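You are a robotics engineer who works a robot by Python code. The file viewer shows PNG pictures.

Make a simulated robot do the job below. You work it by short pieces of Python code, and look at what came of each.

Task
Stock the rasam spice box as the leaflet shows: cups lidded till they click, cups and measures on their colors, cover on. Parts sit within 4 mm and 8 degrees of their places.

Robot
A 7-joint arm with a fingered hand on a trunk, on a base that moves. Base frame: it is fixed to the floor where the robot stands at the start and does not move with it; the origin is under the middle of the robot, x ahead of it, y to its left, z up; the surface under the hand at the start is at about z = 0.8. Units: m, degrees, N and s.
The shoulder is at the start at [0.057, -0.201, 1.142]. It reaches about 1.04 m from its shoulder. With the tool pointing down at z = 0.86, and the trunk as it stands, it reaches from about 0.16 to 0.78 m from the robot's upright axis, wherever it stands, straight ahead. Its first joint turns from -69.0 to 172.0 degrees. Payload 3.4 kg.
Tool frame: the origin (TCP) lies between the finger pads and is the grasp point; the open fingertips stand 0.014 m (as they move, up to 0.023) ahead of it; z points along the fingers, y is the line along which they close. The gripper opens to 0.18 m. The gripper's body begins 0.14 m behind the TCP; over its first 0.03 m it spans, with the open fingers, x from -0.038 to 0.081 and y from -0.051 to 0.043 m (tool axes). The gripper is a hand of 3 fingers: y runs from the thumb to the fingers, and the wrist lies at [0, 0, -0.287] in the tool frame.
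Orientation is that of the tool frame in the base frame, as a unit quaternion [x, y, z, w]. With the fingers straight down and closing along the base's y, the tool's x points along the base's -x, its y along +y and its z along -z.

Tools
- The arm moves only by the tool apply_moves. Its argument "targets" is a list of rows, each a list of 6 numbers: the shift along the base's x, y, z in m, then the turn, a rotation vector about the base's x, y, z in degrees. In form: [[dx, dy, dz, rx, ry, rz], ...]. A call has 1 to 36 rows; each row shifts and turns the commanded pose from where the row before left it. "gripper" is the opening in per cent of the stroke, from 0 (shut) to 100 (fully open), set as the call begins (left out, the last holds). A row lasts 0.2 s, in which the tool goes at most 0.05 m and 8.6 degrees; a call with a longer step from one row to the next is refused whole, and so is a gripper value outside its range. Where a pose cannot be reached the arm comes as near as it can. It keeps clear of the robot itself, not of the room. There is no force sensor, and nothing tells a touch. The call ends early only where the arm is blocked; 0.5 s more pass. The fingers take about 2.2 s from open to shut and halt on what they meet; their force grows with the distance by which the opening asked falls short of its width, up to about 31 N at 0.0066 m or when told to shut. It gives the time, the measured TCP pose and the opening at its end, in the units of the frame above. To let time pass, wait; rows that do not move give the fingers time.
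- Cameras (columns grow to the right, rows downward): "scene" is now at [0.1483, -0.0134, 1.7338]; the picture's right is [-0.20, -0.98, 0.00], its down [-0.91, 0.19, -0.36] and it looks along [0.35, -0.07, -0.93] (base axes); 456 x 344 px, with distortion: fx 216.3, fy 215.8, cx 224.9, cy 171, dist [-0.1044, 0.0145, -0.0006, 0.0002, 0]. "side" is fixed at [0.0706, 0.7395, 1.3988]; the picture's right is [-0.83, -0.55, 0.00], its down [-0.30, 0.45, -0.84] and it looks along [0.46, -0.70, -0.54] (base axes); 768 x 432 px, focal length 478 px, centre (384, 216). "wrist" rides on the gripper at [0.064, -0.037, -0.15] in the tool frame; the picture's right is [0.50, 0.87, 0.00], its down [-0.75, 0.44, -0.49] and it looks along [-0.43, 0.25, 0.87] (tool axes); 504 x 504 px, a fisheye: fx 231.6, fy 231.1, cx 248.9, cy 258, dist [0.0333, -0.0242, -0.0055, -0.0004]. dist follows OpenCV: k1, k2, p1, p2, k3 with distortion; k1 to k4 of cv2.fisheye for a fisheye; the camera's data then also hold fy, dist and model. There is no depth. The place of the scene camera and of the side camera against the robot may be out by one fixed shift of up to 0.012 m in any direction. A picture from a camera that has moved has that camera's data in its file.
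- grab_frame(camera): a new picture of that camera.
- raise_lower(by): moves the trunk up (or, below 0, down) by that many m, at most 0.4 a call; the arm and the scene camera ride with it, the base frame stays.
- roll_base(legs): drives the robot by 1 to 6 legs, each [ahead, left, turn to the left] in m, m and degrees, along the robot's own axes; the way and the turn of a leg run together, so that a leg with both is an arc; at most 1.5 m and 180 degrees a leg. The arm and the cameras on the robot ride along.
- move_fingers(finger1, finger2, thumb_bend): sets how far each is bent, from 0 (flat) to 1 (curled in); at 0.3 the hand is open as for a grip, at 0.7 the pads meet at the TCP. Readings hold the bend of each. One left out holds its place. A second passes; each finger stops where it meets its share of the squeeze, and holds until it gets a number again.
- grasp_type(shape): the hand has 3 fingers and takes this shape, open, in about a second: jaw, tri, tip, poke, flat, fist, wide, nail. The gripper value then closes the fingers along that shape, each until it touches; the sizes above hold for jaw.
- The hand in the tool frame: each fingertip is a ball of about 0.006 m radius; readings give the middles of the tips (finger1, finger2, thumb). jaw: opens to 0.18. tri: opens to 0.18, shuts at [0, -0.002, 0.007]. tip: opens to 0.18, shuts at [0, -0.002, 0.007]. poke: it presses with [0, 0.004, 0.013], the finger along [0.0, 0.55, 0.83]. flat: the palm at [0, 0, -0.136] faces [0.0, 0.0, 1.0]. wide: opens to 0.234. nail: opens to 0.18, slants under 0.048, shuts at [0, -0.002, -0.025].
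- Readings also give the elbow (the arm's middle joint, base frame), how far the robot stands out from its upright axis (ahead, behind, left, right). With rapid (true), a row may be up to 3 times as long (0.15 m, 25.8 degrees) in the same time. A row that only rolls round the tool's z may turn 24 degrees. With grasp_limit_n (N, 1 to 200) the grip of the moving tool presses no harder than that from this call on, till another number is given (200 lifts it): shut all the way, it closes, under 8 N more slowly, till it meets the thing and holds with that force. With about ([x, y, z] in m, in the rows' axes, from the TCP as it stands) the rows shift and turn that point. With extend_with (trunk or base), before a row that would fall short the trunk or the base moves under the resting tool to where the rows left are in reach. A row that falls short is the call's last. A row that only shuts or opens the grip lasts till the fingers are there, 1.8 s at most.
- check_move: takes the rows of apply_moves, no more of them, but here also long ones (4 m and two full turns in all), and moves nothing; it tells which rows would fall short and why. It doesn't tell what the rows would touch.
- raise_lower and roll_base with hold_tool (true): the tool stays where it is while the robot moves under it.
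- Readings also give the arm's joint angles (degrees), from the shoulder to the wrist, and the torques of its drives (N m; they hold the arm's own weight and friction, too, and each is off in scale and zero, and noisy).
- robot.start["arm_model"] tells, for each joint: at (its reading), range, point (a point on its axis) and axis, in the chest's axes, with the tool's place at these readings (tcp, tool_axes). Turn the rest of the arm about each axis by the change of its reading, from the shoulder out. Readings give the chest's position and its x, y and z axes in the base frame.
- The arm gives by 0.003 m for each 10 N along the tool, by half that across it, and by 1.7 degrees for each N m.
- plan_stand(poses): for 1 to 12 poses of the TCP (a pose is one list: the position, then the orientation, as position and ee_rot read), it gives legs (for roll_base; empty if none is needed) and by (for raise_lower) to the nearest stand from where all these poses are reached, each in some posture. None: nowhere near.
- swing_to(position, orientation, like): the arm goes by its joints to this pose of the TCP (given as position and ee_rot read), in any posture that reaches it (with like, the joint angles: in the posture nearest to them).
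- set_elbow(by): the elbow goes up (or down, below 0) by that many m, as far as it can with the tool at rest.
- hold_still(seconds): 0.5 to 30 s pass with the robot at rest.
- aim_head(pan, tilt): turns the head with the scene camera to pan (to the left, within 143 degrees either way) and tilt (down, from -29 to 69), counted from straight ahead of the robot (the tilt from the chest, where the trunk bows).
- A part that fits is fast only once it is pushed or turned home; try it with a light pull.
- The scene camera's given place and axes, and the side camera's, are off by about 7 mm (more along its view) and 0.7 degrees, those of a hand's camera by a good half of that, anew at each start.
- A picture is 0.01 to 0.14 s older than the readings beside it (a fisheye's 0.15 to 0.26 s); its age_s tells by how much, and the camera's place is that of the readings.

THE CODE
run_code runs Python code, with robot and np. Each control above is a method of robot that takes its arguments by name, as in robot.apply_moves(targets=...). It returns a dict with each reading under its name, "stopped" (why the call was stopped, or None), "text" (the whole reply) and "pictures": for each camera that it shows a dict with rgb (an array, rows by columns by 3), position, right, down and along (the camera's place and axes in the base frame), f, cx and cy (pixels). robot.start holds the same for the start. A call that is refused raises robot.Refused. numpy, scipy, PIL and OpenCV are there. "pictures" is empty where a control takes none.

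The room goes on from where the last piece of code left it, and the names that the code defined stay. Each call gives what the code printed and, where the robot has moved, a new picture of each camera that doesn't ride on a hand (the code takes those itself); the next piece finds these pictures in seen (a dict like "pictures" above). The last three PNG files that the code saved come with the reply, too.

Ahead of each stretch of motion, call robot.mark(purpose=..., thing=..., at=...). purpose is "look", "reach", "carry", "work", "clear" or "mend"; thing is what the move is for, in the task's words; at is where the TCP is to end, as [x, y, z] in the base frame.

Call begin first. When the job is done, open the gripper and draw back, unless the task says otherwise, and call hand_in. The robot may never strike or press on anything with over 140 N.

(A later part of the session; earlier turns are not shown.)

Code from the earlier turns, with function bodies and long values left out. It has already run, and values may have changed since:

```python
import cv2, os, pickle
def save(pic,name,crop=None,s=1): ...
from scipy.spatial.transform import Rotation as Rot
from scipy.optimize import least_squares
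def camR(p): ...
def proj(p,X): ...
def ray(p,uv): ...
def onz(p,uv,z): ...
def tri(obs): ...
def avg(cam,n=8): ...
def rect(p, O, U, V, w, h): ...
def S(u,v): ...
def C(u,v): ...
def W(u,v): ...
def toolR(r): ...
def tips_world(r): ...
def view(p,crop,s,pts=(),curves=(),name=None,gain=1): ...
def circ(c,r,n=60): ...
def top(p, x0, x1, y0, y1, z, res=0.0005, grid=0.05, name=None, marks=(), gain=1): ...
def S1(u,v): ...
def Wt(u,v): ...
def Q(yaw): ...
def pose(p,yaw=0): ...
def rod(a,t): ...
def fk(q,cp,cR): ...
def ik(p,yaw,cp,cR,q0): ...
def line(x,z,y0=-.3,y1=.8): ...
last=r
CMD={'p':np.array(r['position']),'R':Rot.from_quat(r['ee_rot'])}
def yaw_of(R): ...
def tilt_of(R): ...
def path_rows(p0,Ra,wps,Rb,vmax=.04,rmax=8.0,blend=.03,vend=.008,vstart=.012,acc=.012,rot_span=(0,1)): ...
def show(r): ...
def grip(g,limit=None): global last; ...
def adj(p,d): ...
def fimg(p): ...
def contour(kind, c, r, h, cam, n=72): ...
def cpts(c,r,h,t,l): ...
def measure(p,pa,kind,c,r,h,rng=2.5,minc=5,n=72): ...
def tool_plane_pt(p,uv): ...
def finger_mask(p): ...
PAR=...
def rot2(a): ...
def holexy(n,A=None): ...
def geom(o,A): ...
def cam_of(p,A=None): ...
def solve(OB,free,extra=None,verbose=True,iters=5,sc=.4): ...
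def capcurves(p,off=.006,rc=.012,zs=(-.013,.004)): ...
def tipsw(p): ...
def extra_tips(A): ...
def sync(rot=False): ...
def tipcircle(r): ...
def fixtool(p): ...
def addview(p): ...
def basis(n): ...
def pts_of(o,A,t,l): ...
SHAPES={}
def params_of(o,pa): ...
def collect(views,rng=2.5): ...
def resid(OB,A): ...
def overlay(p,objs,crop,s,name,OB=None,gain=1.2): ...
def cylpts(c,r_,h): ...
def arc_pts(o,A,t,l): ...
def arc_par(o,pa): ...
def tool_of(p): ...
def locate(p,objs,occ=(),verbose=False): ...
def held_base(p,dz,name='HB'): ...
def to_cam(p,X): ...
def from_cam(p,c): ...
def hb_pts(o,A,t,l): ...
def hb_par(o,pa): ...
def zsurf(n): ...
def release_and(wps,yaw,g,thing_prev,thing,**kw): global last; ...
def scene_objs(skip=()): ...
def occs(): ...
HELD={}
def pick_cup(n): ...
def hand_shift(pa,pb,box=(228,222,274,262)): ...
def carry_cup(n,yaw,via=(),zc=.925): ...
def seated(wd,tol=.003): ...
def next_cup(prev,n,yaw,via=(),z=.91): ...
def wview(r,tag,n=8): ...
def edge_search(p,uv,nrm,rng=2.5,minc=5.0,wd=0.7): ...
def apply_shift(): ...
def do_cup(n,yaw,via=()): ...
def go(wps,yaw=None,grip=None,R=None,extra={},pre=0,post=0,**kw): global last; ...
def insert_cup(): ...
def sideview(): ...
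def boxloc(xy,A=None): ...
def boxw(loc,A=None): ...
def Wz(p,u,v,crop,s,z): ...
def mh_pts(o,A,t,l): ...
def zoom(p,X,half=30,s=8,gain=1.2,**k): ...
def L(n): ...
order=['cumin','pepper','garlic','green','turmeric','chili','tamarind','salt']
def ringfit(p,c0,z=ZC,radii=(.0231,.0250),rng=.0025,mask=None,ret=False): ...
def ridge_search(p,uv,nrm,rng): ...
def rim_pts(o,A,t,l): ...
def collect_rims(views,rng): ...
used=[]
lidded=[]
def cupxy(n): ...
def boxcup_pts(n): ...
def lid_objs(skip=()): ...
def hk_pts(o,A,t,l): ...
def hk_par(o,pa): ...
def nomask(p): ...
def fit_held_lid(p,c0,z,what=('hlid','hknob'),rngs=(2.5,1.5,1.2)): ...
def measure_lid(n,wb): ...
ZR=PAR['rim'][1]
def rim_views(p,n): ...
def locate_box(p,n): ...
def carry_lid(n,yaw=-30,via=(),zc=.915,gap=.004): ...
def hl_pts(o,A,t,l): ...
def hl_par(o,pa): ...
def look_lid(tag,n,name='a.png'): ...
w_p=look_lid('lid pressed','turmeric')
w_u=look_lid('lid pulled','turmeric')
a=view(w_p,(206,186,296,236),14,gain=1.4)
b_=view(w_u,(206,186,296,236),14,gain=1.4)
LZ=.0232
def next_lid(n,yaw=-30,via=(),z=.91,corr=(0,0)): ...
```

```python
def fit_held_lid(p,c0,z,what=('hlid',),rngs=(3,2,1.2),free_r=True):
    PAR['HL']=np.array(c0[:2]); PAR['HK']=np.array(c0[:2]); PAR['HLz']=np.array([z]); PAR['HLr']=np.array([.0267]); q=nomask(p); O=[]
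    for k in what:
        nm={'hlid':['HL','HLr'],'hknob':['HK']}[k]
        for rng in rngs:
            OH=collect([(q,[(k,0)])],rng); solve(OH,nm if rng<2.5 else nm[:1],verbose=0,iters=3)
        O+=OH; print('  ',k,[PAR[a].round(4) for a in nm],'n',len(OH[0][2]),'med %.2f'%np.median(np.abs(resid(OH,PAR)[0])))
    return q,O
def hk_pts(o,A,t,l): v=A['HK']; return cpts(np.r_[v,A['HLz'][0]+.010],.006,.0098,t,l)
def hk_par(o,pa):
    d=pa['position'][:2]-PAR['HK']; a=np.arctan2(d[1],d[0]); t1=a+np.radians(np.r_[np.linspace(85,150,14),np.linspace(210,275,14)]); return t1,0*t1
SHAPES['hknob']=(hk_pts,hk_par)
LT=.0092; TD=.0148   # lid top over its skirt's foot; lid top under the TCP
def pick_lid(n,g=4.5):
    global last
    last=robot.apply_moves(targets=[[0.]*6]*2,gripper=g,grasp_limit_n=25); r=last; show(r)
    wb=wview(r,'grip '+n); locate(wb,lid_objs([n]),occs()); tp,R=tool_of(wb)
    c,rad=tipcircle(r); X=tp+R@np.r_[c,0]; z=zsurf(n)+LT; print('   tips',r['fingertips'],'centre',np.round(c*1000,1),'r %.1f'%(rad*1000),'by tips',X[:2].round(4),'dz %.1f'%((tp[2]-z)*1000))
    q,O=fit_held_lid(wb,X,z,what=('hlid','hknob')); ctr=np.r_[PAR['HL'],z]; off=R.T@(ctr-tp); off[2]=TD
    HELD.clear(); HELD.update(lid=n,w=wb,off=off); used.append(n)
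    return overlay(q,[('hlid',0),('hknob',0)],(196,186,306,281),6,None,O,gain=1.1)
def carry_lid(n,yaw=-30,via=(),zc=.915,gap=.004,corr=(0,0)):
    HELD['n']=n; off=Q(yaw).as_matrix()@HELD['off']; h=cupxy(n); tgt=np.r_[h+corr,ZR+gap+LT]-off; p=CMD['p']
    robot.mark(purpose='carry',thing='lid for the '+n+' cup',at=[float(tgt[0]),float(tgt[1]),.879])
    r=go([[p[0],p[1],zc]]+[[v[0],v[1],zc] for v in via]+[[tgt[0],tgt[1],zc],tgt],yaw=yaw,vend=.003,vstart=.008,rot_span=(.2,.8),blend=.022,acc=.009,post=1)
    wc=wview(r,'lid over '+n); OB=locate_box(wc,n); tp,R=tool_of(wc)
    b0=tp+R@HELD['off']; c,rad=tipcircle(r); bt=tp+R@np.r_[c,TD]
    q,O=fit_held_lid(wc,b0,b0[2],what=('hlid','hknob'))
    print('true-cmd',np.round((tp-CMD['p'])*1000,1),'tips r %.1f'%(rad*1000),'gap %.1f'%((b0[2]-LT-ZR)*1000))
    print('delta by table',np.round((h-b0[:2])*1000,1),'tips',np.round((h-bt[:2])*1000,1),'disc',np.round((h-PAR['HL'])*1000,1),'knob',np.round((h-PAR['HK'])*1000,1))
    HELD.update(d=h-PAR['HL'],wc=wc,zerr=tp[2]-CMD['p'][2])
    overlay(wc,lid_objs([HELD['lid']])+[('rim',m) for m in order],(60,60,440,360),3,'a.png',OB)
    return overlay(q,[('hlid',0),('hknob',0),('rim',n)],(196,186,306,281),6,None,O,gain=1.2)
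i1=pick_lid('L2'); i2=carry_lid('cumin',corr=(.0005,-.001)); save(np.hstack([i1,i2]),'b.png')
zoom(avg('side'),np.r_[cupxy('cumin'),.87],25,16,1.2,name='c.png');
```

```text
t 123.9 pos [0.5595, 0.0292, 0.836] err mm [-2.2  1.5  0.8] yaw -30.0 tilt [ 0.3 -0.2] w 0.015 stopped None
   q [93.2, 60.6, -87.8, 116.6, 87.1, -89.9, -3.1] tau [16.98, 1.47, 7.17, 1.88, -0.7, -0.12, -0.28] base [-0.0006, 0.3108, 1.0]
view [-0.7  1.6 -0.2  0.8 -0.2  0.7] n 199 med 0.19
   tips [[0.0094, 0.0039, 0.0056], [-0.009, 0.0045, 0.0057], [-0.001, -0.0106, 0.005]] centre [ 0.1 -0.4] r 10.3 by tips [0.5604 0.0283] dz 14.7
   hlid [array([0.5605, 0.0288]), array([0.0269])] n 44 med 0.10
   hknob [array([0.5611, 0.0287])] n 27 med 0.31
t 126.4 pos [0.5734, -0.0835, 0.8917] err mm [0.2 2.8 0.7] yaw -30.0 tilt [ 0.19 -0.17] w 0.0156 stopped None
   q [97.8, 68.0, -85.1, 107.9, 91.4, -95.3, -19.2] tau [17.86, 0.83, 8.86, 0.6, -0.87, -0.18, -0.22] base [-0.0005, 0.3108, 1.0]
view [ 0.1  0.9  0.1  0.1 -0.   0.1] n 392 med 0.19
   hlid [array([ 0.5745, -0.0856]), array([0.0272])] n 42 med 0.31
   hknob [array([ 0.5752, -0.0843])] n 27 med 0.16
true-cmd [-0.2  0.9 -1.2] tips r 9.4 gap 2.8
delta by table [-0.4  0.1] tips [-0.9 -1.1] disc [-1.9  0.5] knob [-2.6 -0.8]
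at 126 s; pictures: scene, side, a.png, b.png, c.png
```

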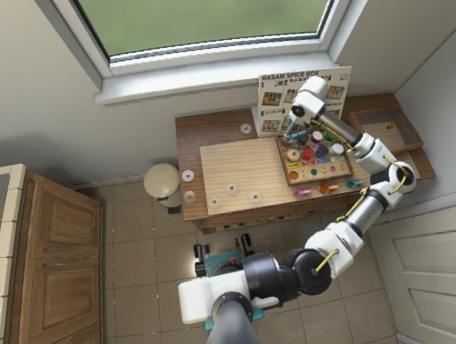

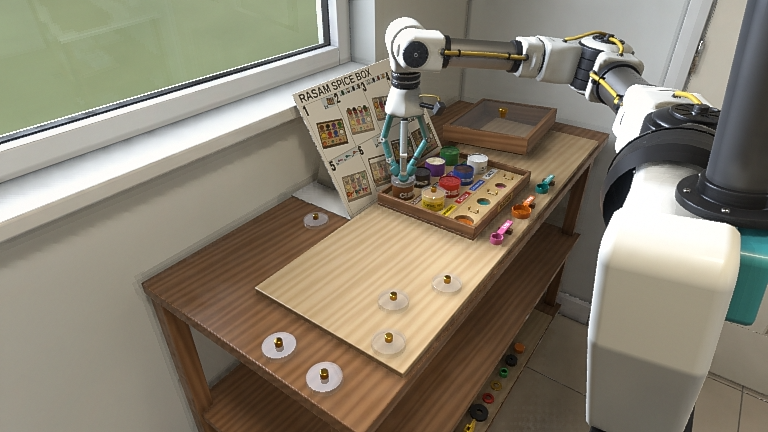

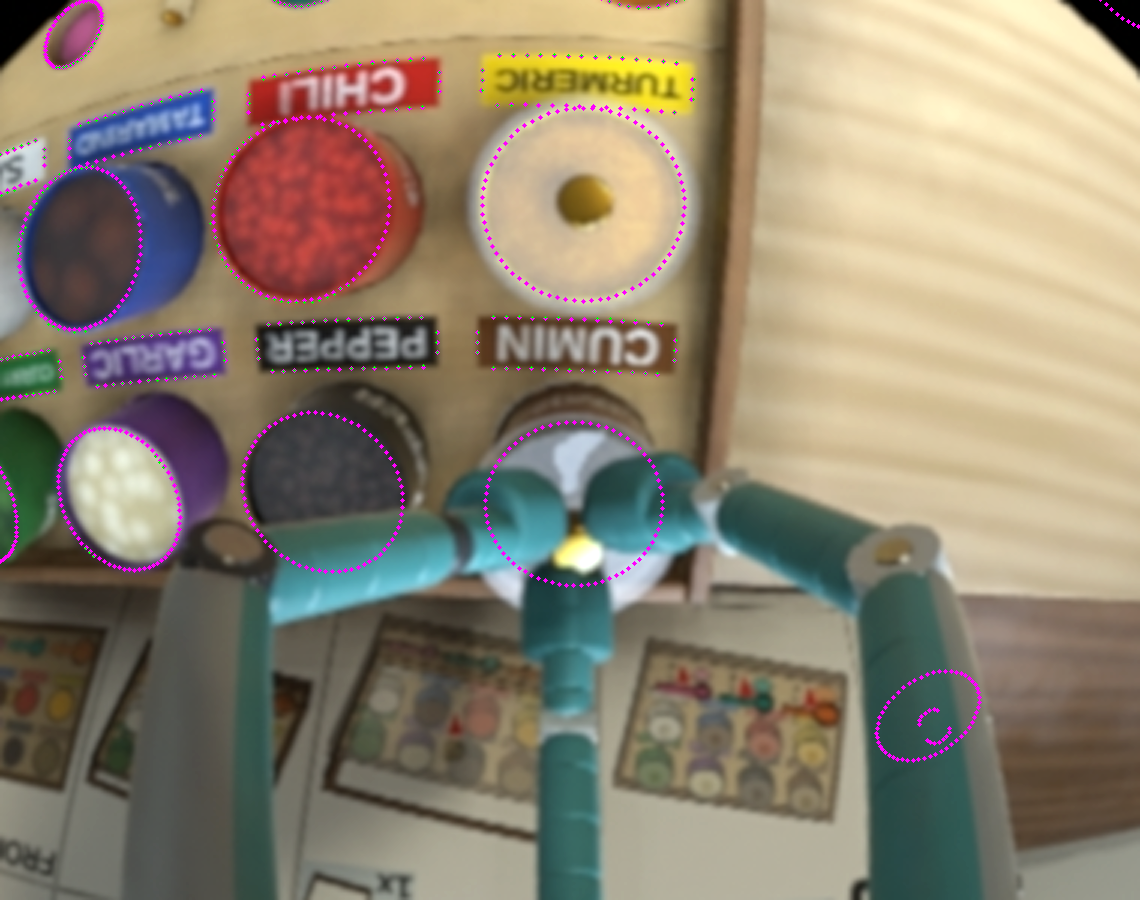

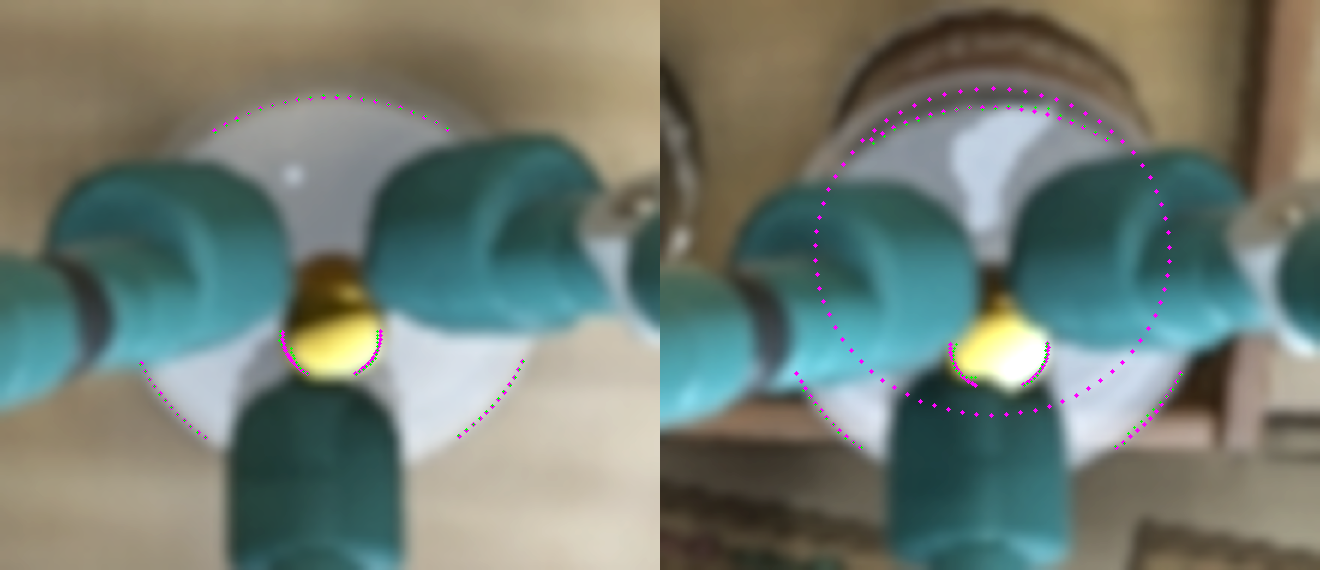

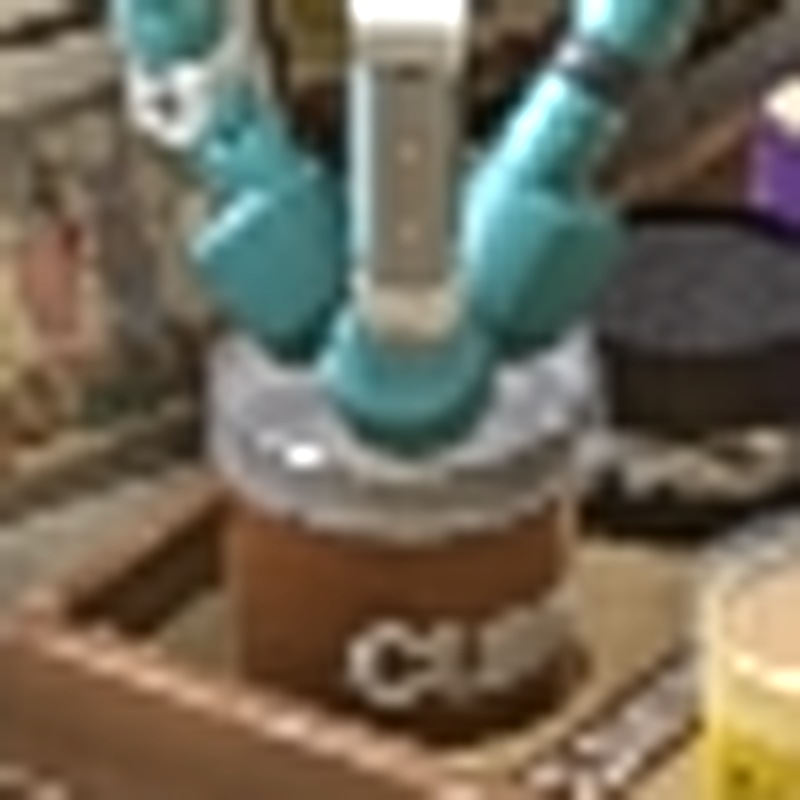

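```python
def lower_lid(d,z=.8795):
    p=CMD['p'].copy(); d=np.array(d)
    return go([p+np.r_[d,-.0002],np.r_[p[:2]+d,z]],vend=.003,vstart=float(np.clip(np.linalg.norm(d),.001,.003)),vmax=.004,acc=.002,blend=.0003,post=1)
r=lower_lid([-.0021,.0001])
w=look_lid('lid on','cumin')
```

```text
t 127.7 pos [0.57, -0.0857, 0.8845] err mm [-1.1  0.5  5. ] yaw -30.0 tilt [ 0.58 -0.04] w 0.016 stopped None
   q [96.7, 68.7, -85.1, 108.6, 90.7, -94.1, -19.2] tau [14.3, 0.98, 5.6, 0.46, -0.25, -0.45, -0.33] base [-0.0005, 0.3108, 1.0]
view [-0.3  0.9 -0.4 -0.3  0.1  0.8] n 391 med 0.20
tool [ 0.5702 -0.0859  0.8833] true-cmd [-0.9  0.3  3.8] tips [[0.0091, 0.003, 0.0047], [-0.008, 0.0033, 0.0049], [0.0002, -0.009, 0.005]]
at 128 s; pictures: scene, side, a.png
```

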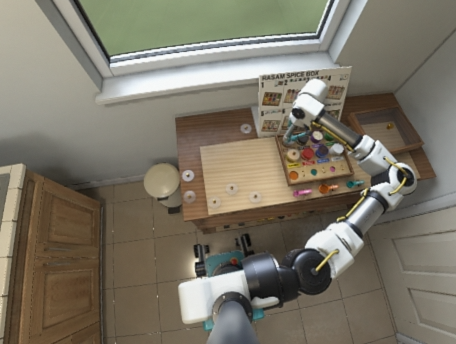

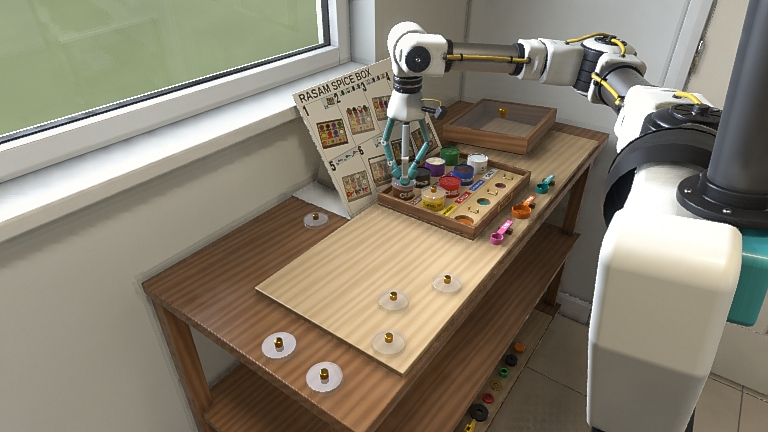

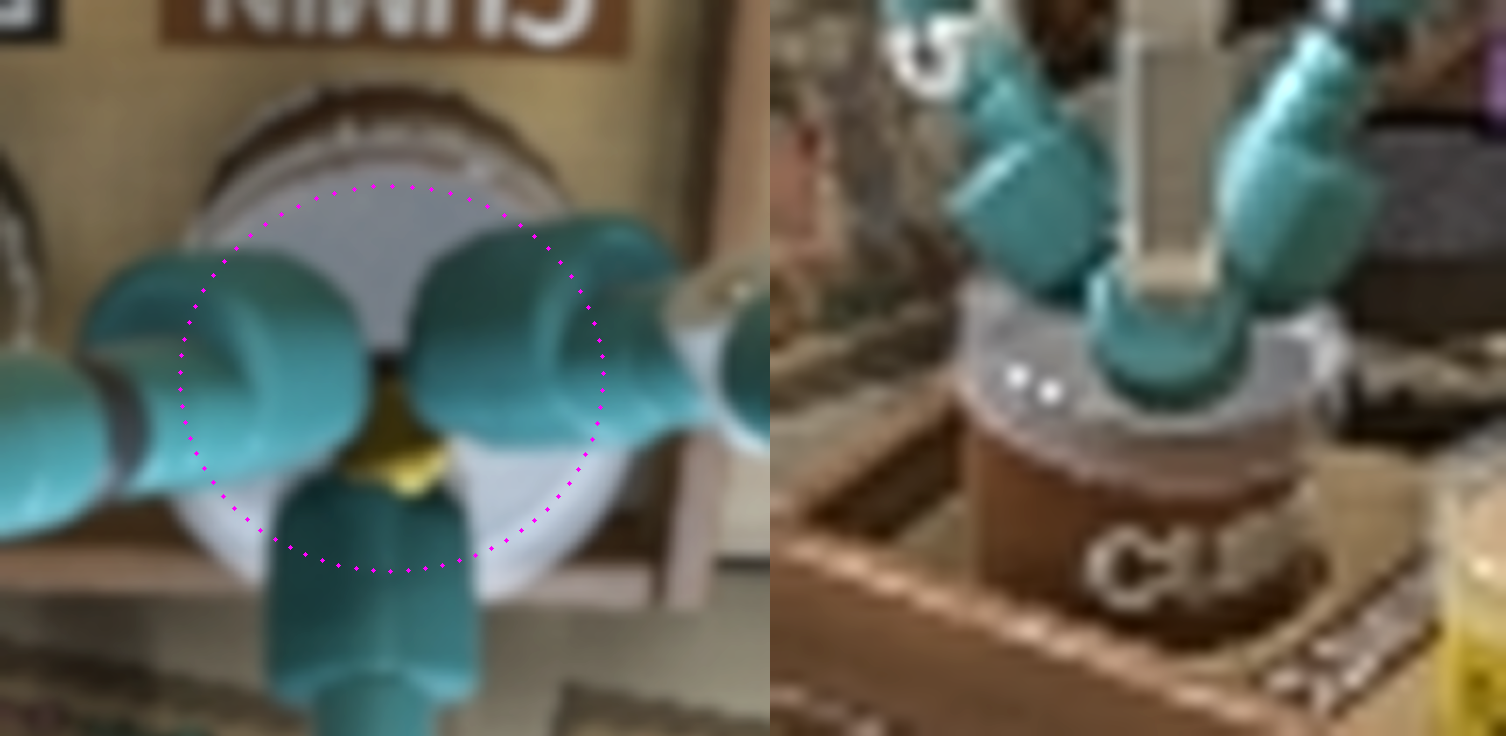

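```python
def rows(rs,**k):
    global last
    rs=[list(map(float,x))+[0.]*(6-len(x)) for x in rs]
    last=robot.apply_moves(targets=rs,**k); CMD['p']=CMD['p']+np.sum(rs,0)[:3]
    for x in rs: CMD['R']=Rot.from_rotvec(x[3:],degrees=True)*CMD['R']
    show(last); return last
robot.mark(purpose='mend',thing='lid on the cumin cup',at=[float(CMD['p'][0]+.0015),float(CMD['p'][1]),.879])
r=rows([[.0008,.0004,.003],[.0008,.0003,0],[0,0,-.003],[0,0,0]])
w=look_lid('lid on','cumin')
```

```text
t 129.1 pos [0.5714, -0.0835, 0.8793] err mm [-1.3  2.  -0.2] yaw -30.1 tilt [ 0.19 -0.17] w 0.0152 stopped None
   q [96.5, 68.2, -85.2, 108.2, 90.6, -94.2, -19.1] tau [17.6, 0.1, 8.56, 0.18, -0.61, -0.23, -0.28] base [-0.0005, 0.3108, 1.0]
view [ 0.2 -0.4  1.9  0.6  0.  -1.4] n 374 med 0.19
tool [ 0.5717 -0.0846  0.8783] true-cmd [-1.   0.9 -1.2] tips [[0.0091, 0.003, 0.0047], [-0.0092, 0.0041, 0.0051], [0.0002, -0.009, 0.005]]
at 129 s; pictures: scene, side, a.png
```

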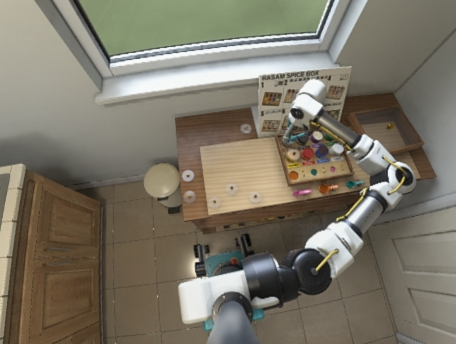

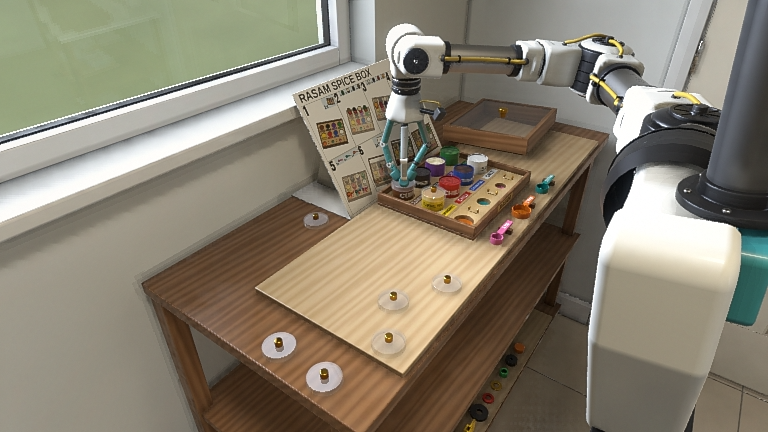

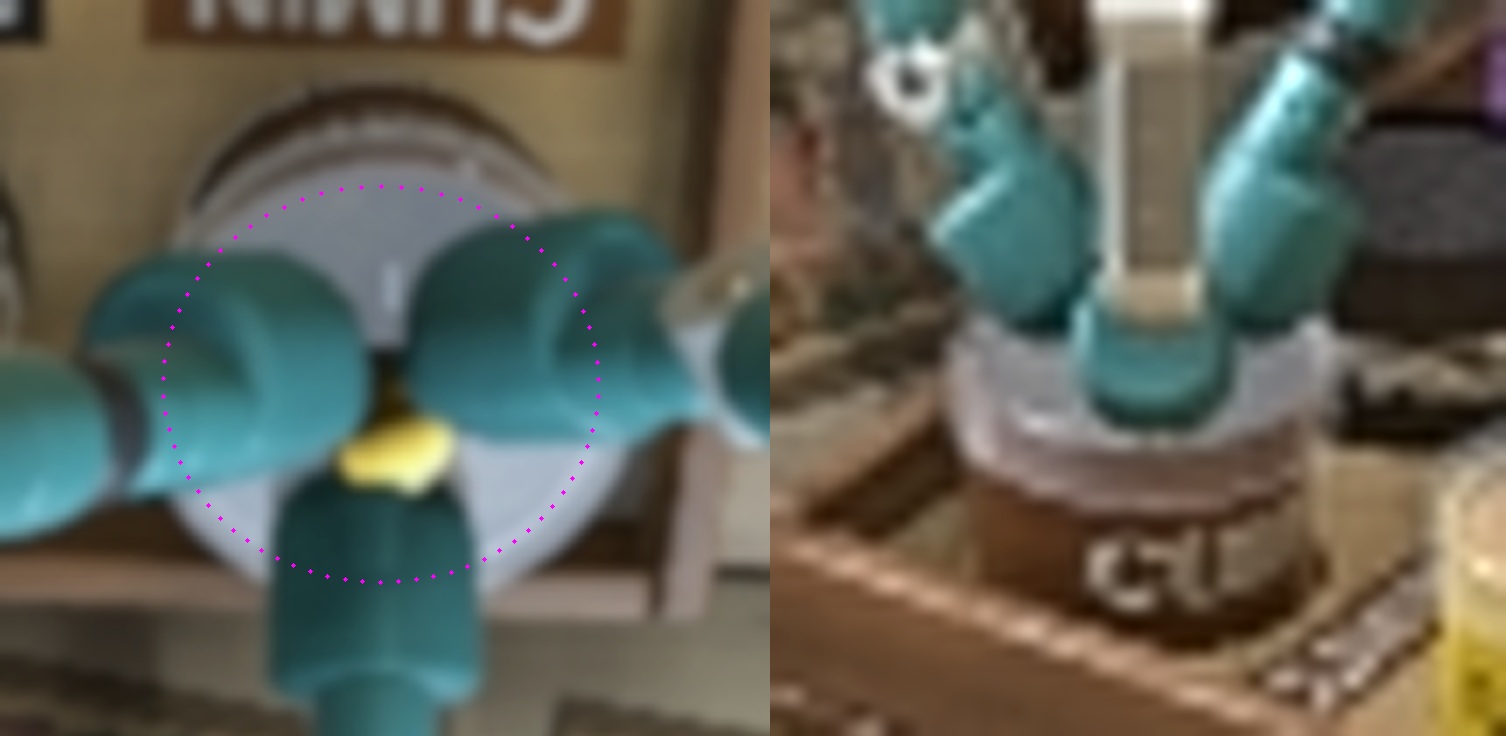

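```python
def press_pull(n,zp=.871,zu=.8855):
    robot.mark(purpose='work',thing='lid on the '+n+' cup',at=[float(CMD['p'][0]),float(CMD['p'][1]),.878])
    go(np.r_[CMD['p'][:2],zp],vstart=.003,vend=.003,vmax=.004,post=1)
    wp=wview(last,'pressed '+n); locate_box(wp,n); sp=avg('side',12); zp_=tool_of(wp)[0][2]; print('pressed z %.4f'%zp_,last['fingertips'])
    go(np.r_[CMD['p'][:2],zu],vstart=.006,vend=.003,vmax=.006,post=1)
    wu=wview(last,'pulled '+n); locate_box(wu,n); su=avg('side',12); print('pulled z %.4f'%tool_of(wu)[0][2],last['fingertips'])
    X=np.r_[cupxy(n),.855]; ims=[zoom(s,X,20,16,1.15) for s in(sp,su)]
    for im in ims:
        for y in range(40,640,64): cv2.line(im,(0,y),(25,y),(255,255,255),1); cv2.line(im,(615,y),(640,y),(255,255,255),1)
    ws=[view(w,(211,186,291,246),8,gain=1.4) for w in(wp,wu)]
    save(np.vstack([np.hstack(ims),np.hstack(ws)]),'a.png'); HELD.update(sp=sp,su=su,wp=wp,wu=wu)
press_pull('cumin')
```

```text
t 130.0 pos [0.5724, -0.0825, 0.8786] err mm [-0.3  3.   7.6] yaw -30.0 tilt [ 0.41 -0.23] w 0.0157 stopped None
   q [96.1, 68.2, -85.2, 108.1, 90.3, -93.8, -19.2] tau [11.16, -0.56, 3.93, 0.59, 0.12, 0.4, -0.27] base [-0.0004, 0.3108, 1.0]
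view [-0.3 -0.3  0.4 -0.2  0.8 -1.3] n 375 med 0.20
pressed z 0.8778 [[0.0091, 0.003, 0.0047], [-0.0095, 0.0023, 0.0049], [0.0002, -0.009, 0.005]]
t 131.4 pos [0.5694, -0.0836, 0.8866] err mm [-3.3  1.9  1.1] yaw -30.1 tilt [ 0.19 -0.17] w 0.0031 stopped None
   q [96.7, 68.3, -84.5, 108.5, 90.9, -95.0, -18.8] tau [18.71, -0.13, 9.46, 0.49, -0.83, -0.36, -0.27] base [-0.0004, 0.3108, 1.0]
view [-0.5 -1.6  2.  -0.3 -0.9 -0.8] n 413 med 0.20
pulled z 0.8848 [[-0.023, 0.0001, -0.0066], [0.0061, -0.0163, -0.0035], [-0.0004, 0.0098, -0.0026]]
at 132 s; pictures: scene, side, a.png
```

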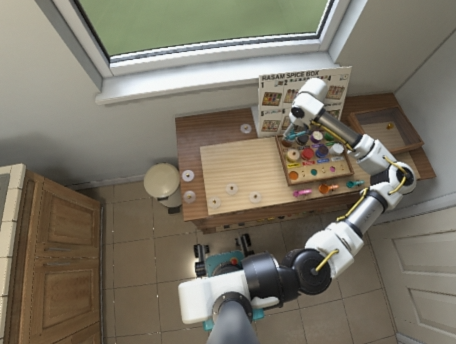

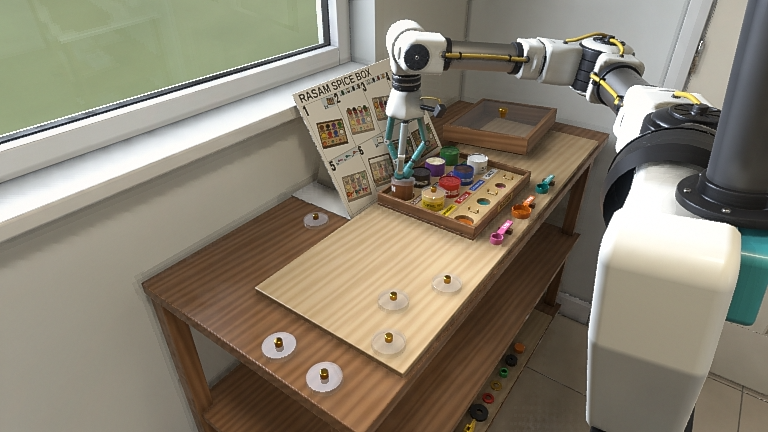

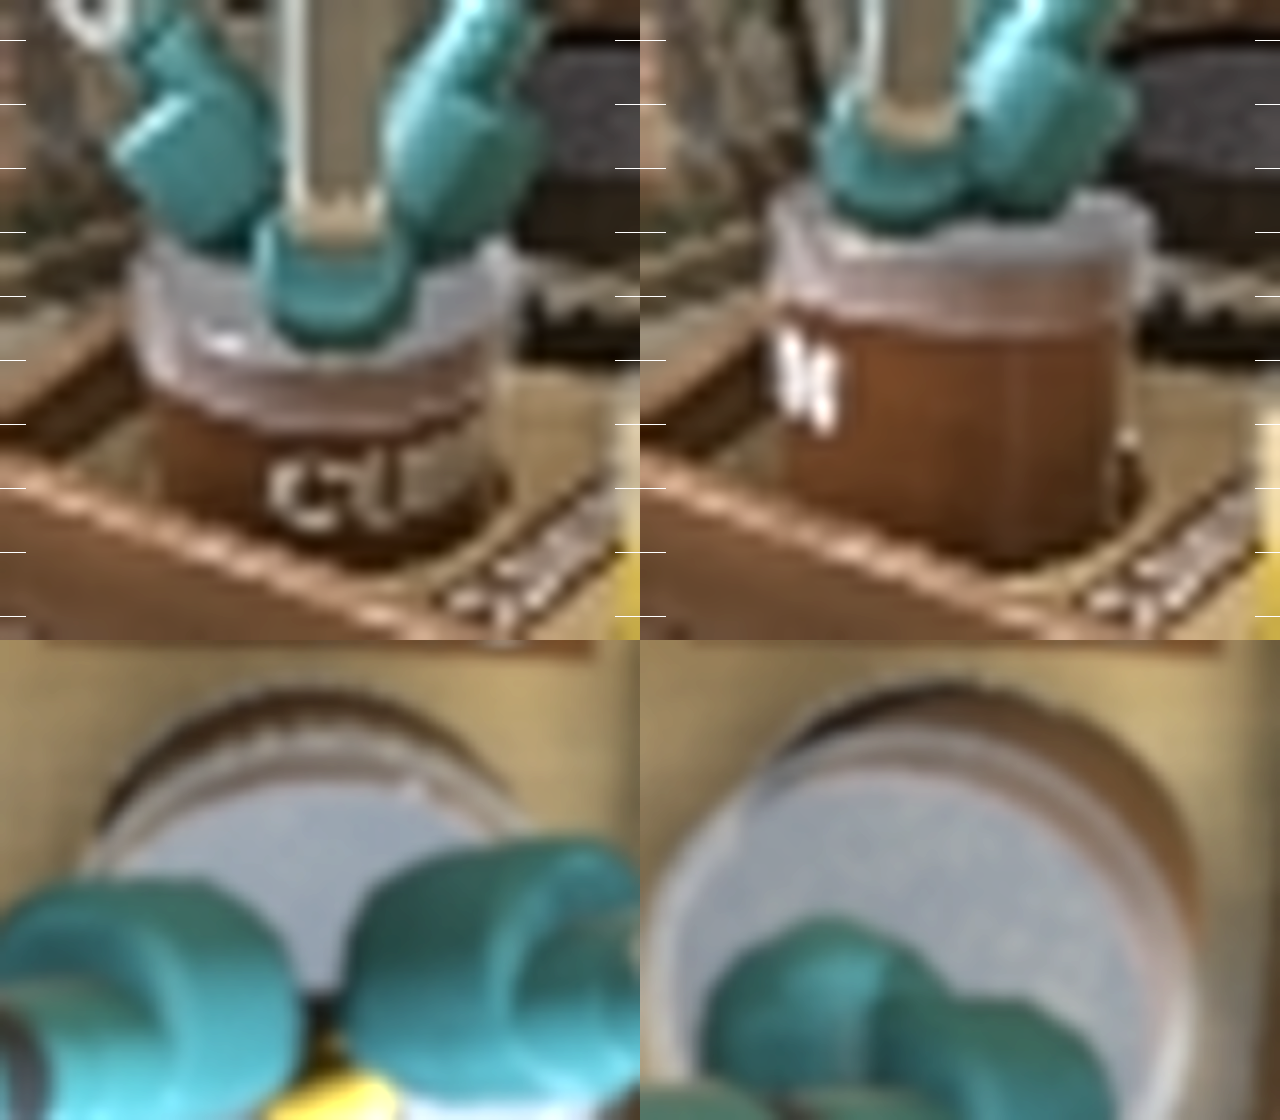

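```python
wu=wview(last,'crossed',16); locate_box(wu,'cumin'); su=avg('side',16)
print(last['bend'],last['fingertips'],tool_of(wu)[0])
h=holexy('cumin')
view(cam_of(wu),(170,160,340,330),7,curves=[circ(np.r_[h,PAR['hole'][1]],.0257),circ(np.r_[h,.865],.027)],name='a.png',gain=1.3)
zoom(su,np.r_[h,.865],32,16,1.25,name='b.png',curves=[circ(np.r_[h,PAR['hole'][1]],.0257),circ(np.r_[h,.865],.027)]);
zoom(avg('scene',16),np.r_[h,.865],20,20,1.25,name='c.png');
```

```text
view [-0.5 -1.6  2.  -0.3 -1.  -0.8] n 416 med 0.20
[0.78, 0.77, 0.82] [[-0.023, 0.0001, -0.0066], [0.0061, -0.0163, -0.0035], [-0.0004, 0.0098, -0.0026]] [ 0.57083523 -0.08396174  0.88485852]
at 132 s; pictures: a.png, b.png, c.png
```

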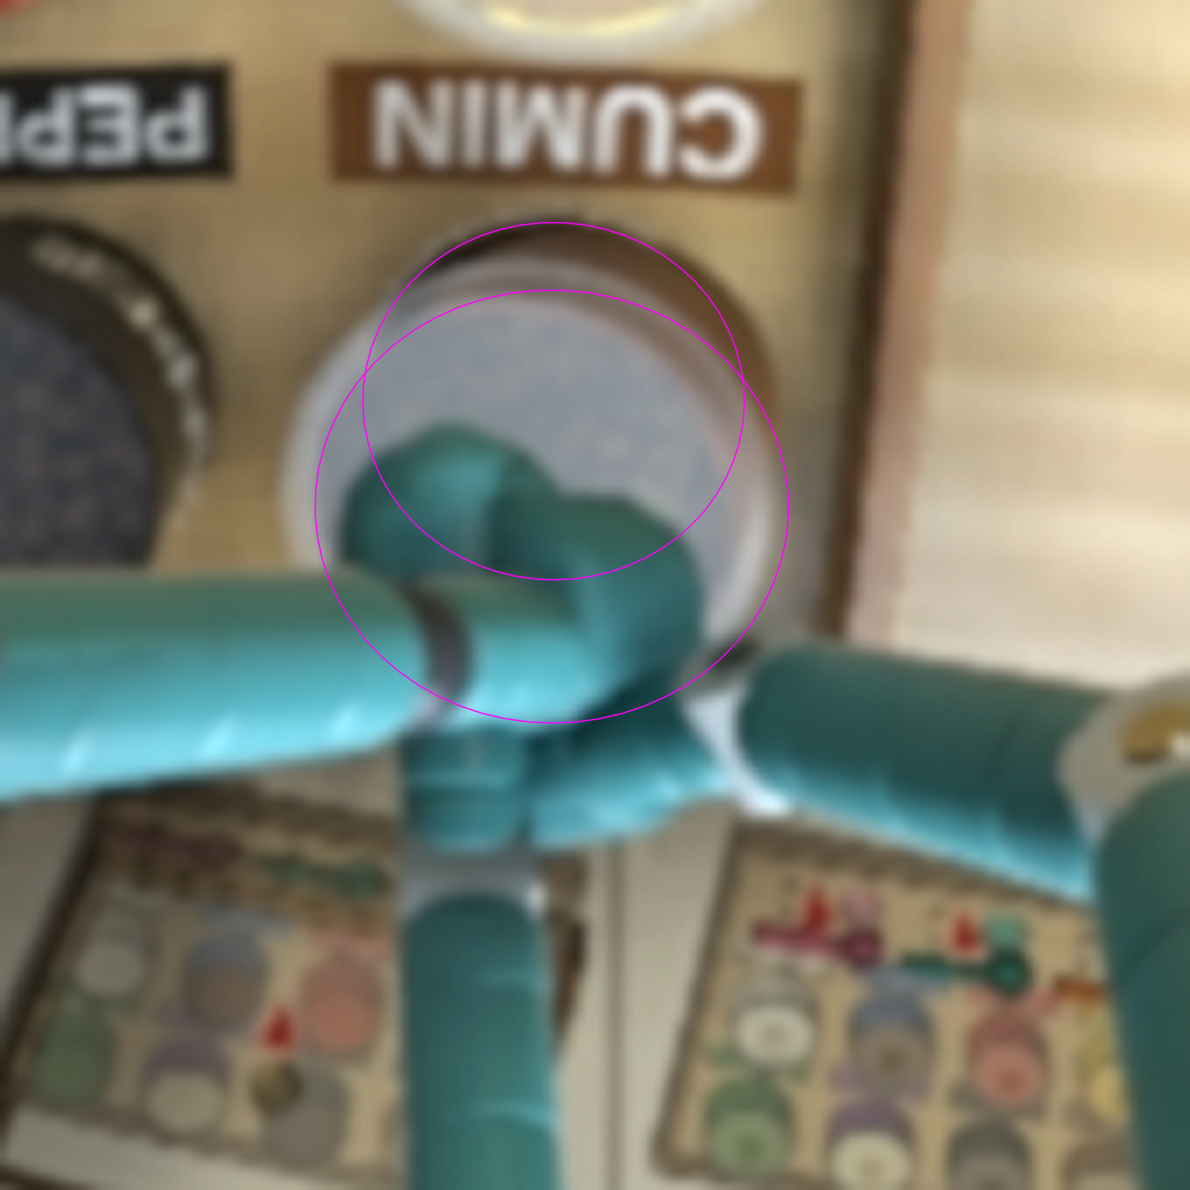

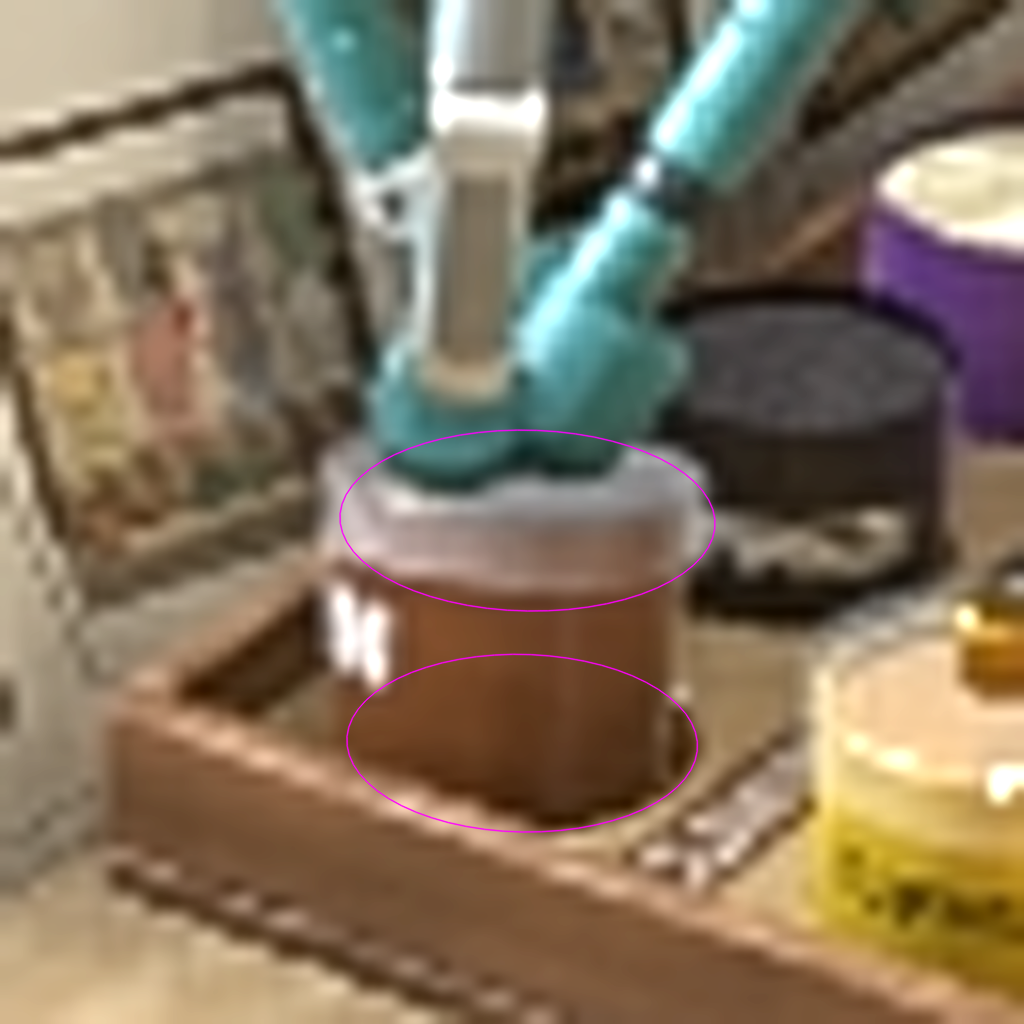

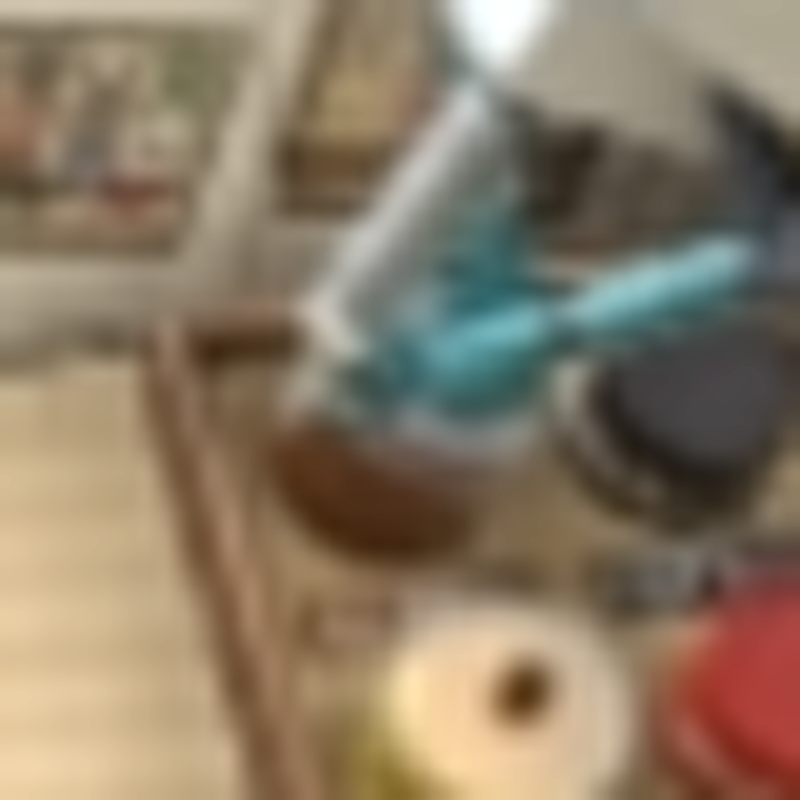

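```python
def UV(u,v,x0,y0,s): return np.array([x0+(u+.5)/s-.5,y0+(v+.5)/s-.5])
us=np.round(proj(cam_of(su),np.r_[h,.865])).astype(int)-32
def W7(l): return np.array([UV(u,v,170,160,7) for u,v in l])
def S16(l): return np.array([UV(u,v,us[0],us[1],16) for u,v in l])
obs=[(wu,'top',W7([(282,480),(295,410),(330,350),(480,298),(560,308),(640,350),(700,410),(738,490),(735,560),(305,560)])),
     (wu,'foot',W7([(450,265),(520,256),(600,272),(680,320),(745,400),(775,490),(765,560)])),
     (wu,'base',W7([(560,224),(640,235),(710,280),(760,345),(776,400)])),
     (su,'foot',S16([(340,545),(400,575),(480,590),(560,594),(640,580),(700,540)])),
     (su,'top',S16([(324,462),(380,498),(450,514),(540,522),(630,515),(705,480),(680,448)])),
     (su,'base',S16([(570,824),(630,808),(665,780),(500,808)]))]
def unit_circles(v):
    a,b_,u=basis(np.array([v[3],v[4],1.])); t=np.linspace(0,2*np.pi,720); ring=np.cos(t)[:,None]*a+np.sin(t)[:,None]*b_
    return {'top':v[:3]+.027*ring,'foot':v[:3]+.0273*ring-.009*u,'base':v[:3]+.0247*ring-.0455*u},u
def f(v):
    C_,u=unit_circles(v); out=[]
    for p,k,pts in obs:
        uv=proj(cam_of(p),C_[k]); out+=list(np.min(np.linalg.norm(uv[None]-pts[:,None],axis=2),1)*(1 if p is wu else 1.5))
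    return np.array(out)
s=least_squares(f,np.r_[h+[0,-.003],.874,.05,-.2],x_scale=[.001]*3+[.03]*2,loss='soft_l1'); v=s.x; C_,u=unit_circles(v)
print(v.round(4),np.degrees(np.arctan(v[3:])),np.round(s.fun,1))
bc=v[:3]-.0455*u; print('base centre - hole',np.round((bc-np.r_[h,PAR['hole'][1]])*1000,1),'base z range',C_['base'][:,2].min(),C_['base'][:,2].max(),'knob',(v[:3]+.006*u-np.r_[h,0]).round(4))
tp,R=tool_of(wu); print('tips',(tp+np.array(last['fingertips'])@R.T-np.r_[h,0]).round(4))
view(cam_of(wu),(170,160,340,330),5,curves=list(C_.values()),name='a.png',gain=1.3)
zoom(su,np.r_[h,.865],32,12,1.25,name='b.png',curves=list(C_.values()));
```

```text
[ 5.711e-01 -9.050e-02  8.699e-01 -6.000e-04 -2.327e-01] [ -0.03238185 -13.10104962] [0.1 0.5 1.3 0.3 0.3 0.8 0.8 0.8 2.1 1.9 2.  2.2 2.1 1.7 1.5 1.8 1.1 0.2
 0.8 1.4 0.7 0.  2.4 1.6 0.6 0.2 1.7 0.9 3.7 1.5 0.2 0.9 2.2 0.9 0.7 0.8
 1.7 0.2 1.9]
base centre - hole [-0.6  5.5 -2.2] base z range 0.8199792322703028 0.8311766703945533 knob [-7.000e-04 -6.100e-03  8.757e-01]
tips [[ 0.019  -0.0096  0.8915]
 [-0.0143 -0.0093  0.8884]
 [ 0.0043  0.0101  0.8874]]
at 132 s; pictures: a.png, b.png
```

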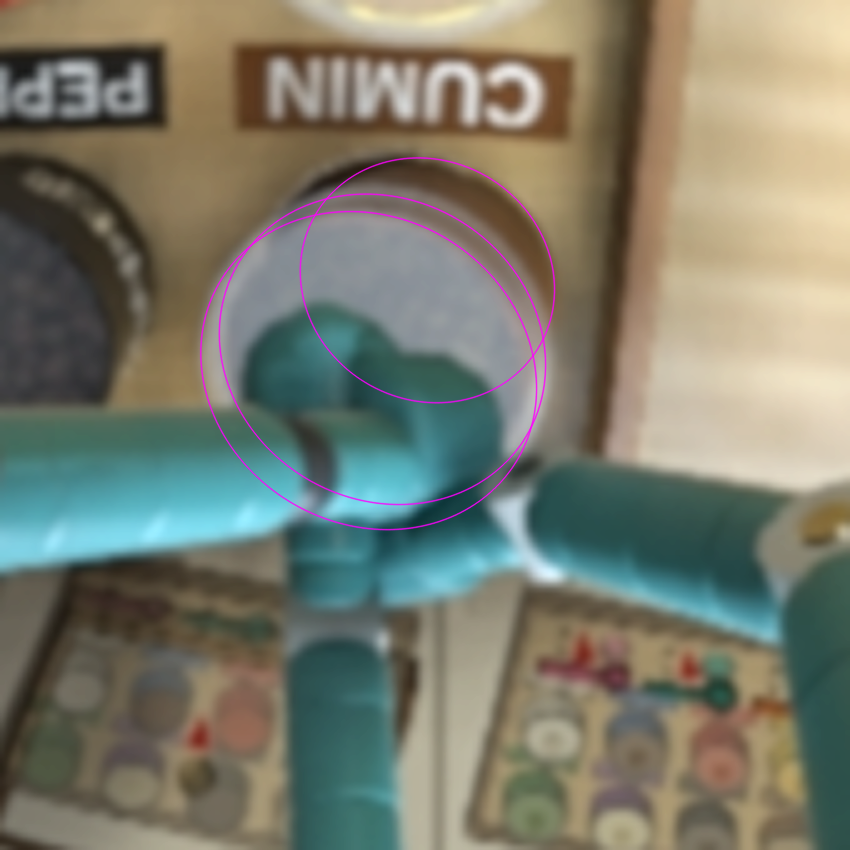

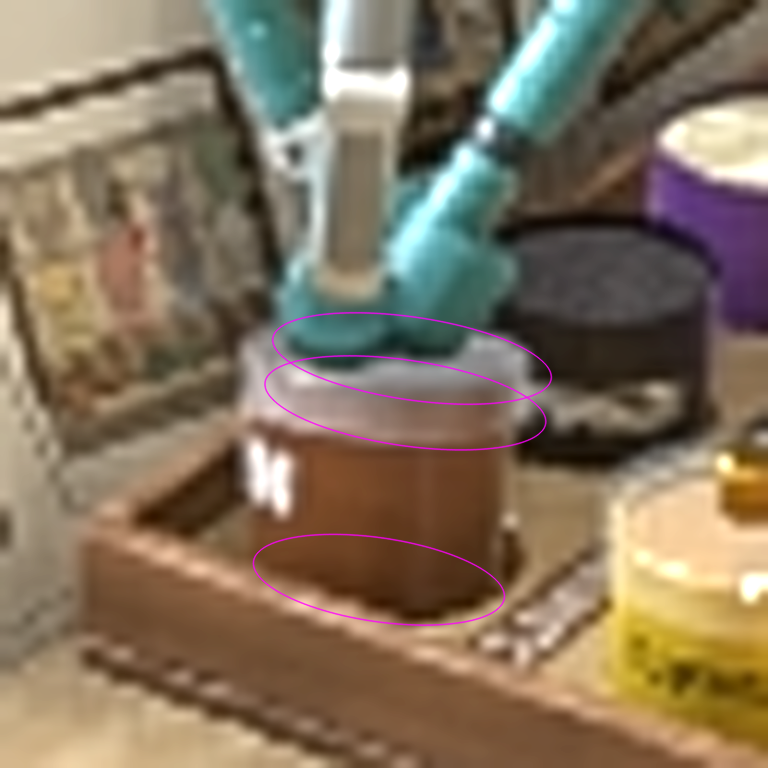

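```python
robot.mark(purpose='mend',thing='cumin cup',at=[float(x) for x in CMD['p']])
last=robot.hold_still(seconds=0.5); show(last); print(last['bend'],last['fingertips'])
wu=wview(last,'crossed2',16); locate_box(wu,'cumin'); su=avg('side',16)
view(cam_of(wu),(170,160,340,330),7,curves=[circ(np.r_[h,PAR['hole'][1]],.0257)],name='a.png',gain=1.3)
zoom(su,np.r_[h,.865],32,16,1.25,name='b.png',curves=[circ(np.r_[h,PAR['hole'][1]],.0257)]);
```

```text
t 132.3 pos [0.5701, -0.0828, 0.8879] err mm [-2.6  2.7  2.4] yaw -30.3 tilt [ 0.16 -0.28] w 0.0074 stopped None
   q [96.9, 68.2, -84.5, 108.4, 90.9, -95.2, -18.8] tau [17.84, 0.31, 8.47, 0.27, -0.94, -0.19, -0.33] base [-0.0005, 0.3108, 1.0]
[0.68, 0.69, 0.68] [[0.0094, 0.0058, 0.0079], [-0.0119, -0.0045, 0.0056], [-0.0009, -0.0072, 0.006]]
view [-0.6  1.9 -2.4  0.4  2.9 -0.4] n 403 med 0.19
at 133 s; pictures: scene, side, a.png, b.png
```

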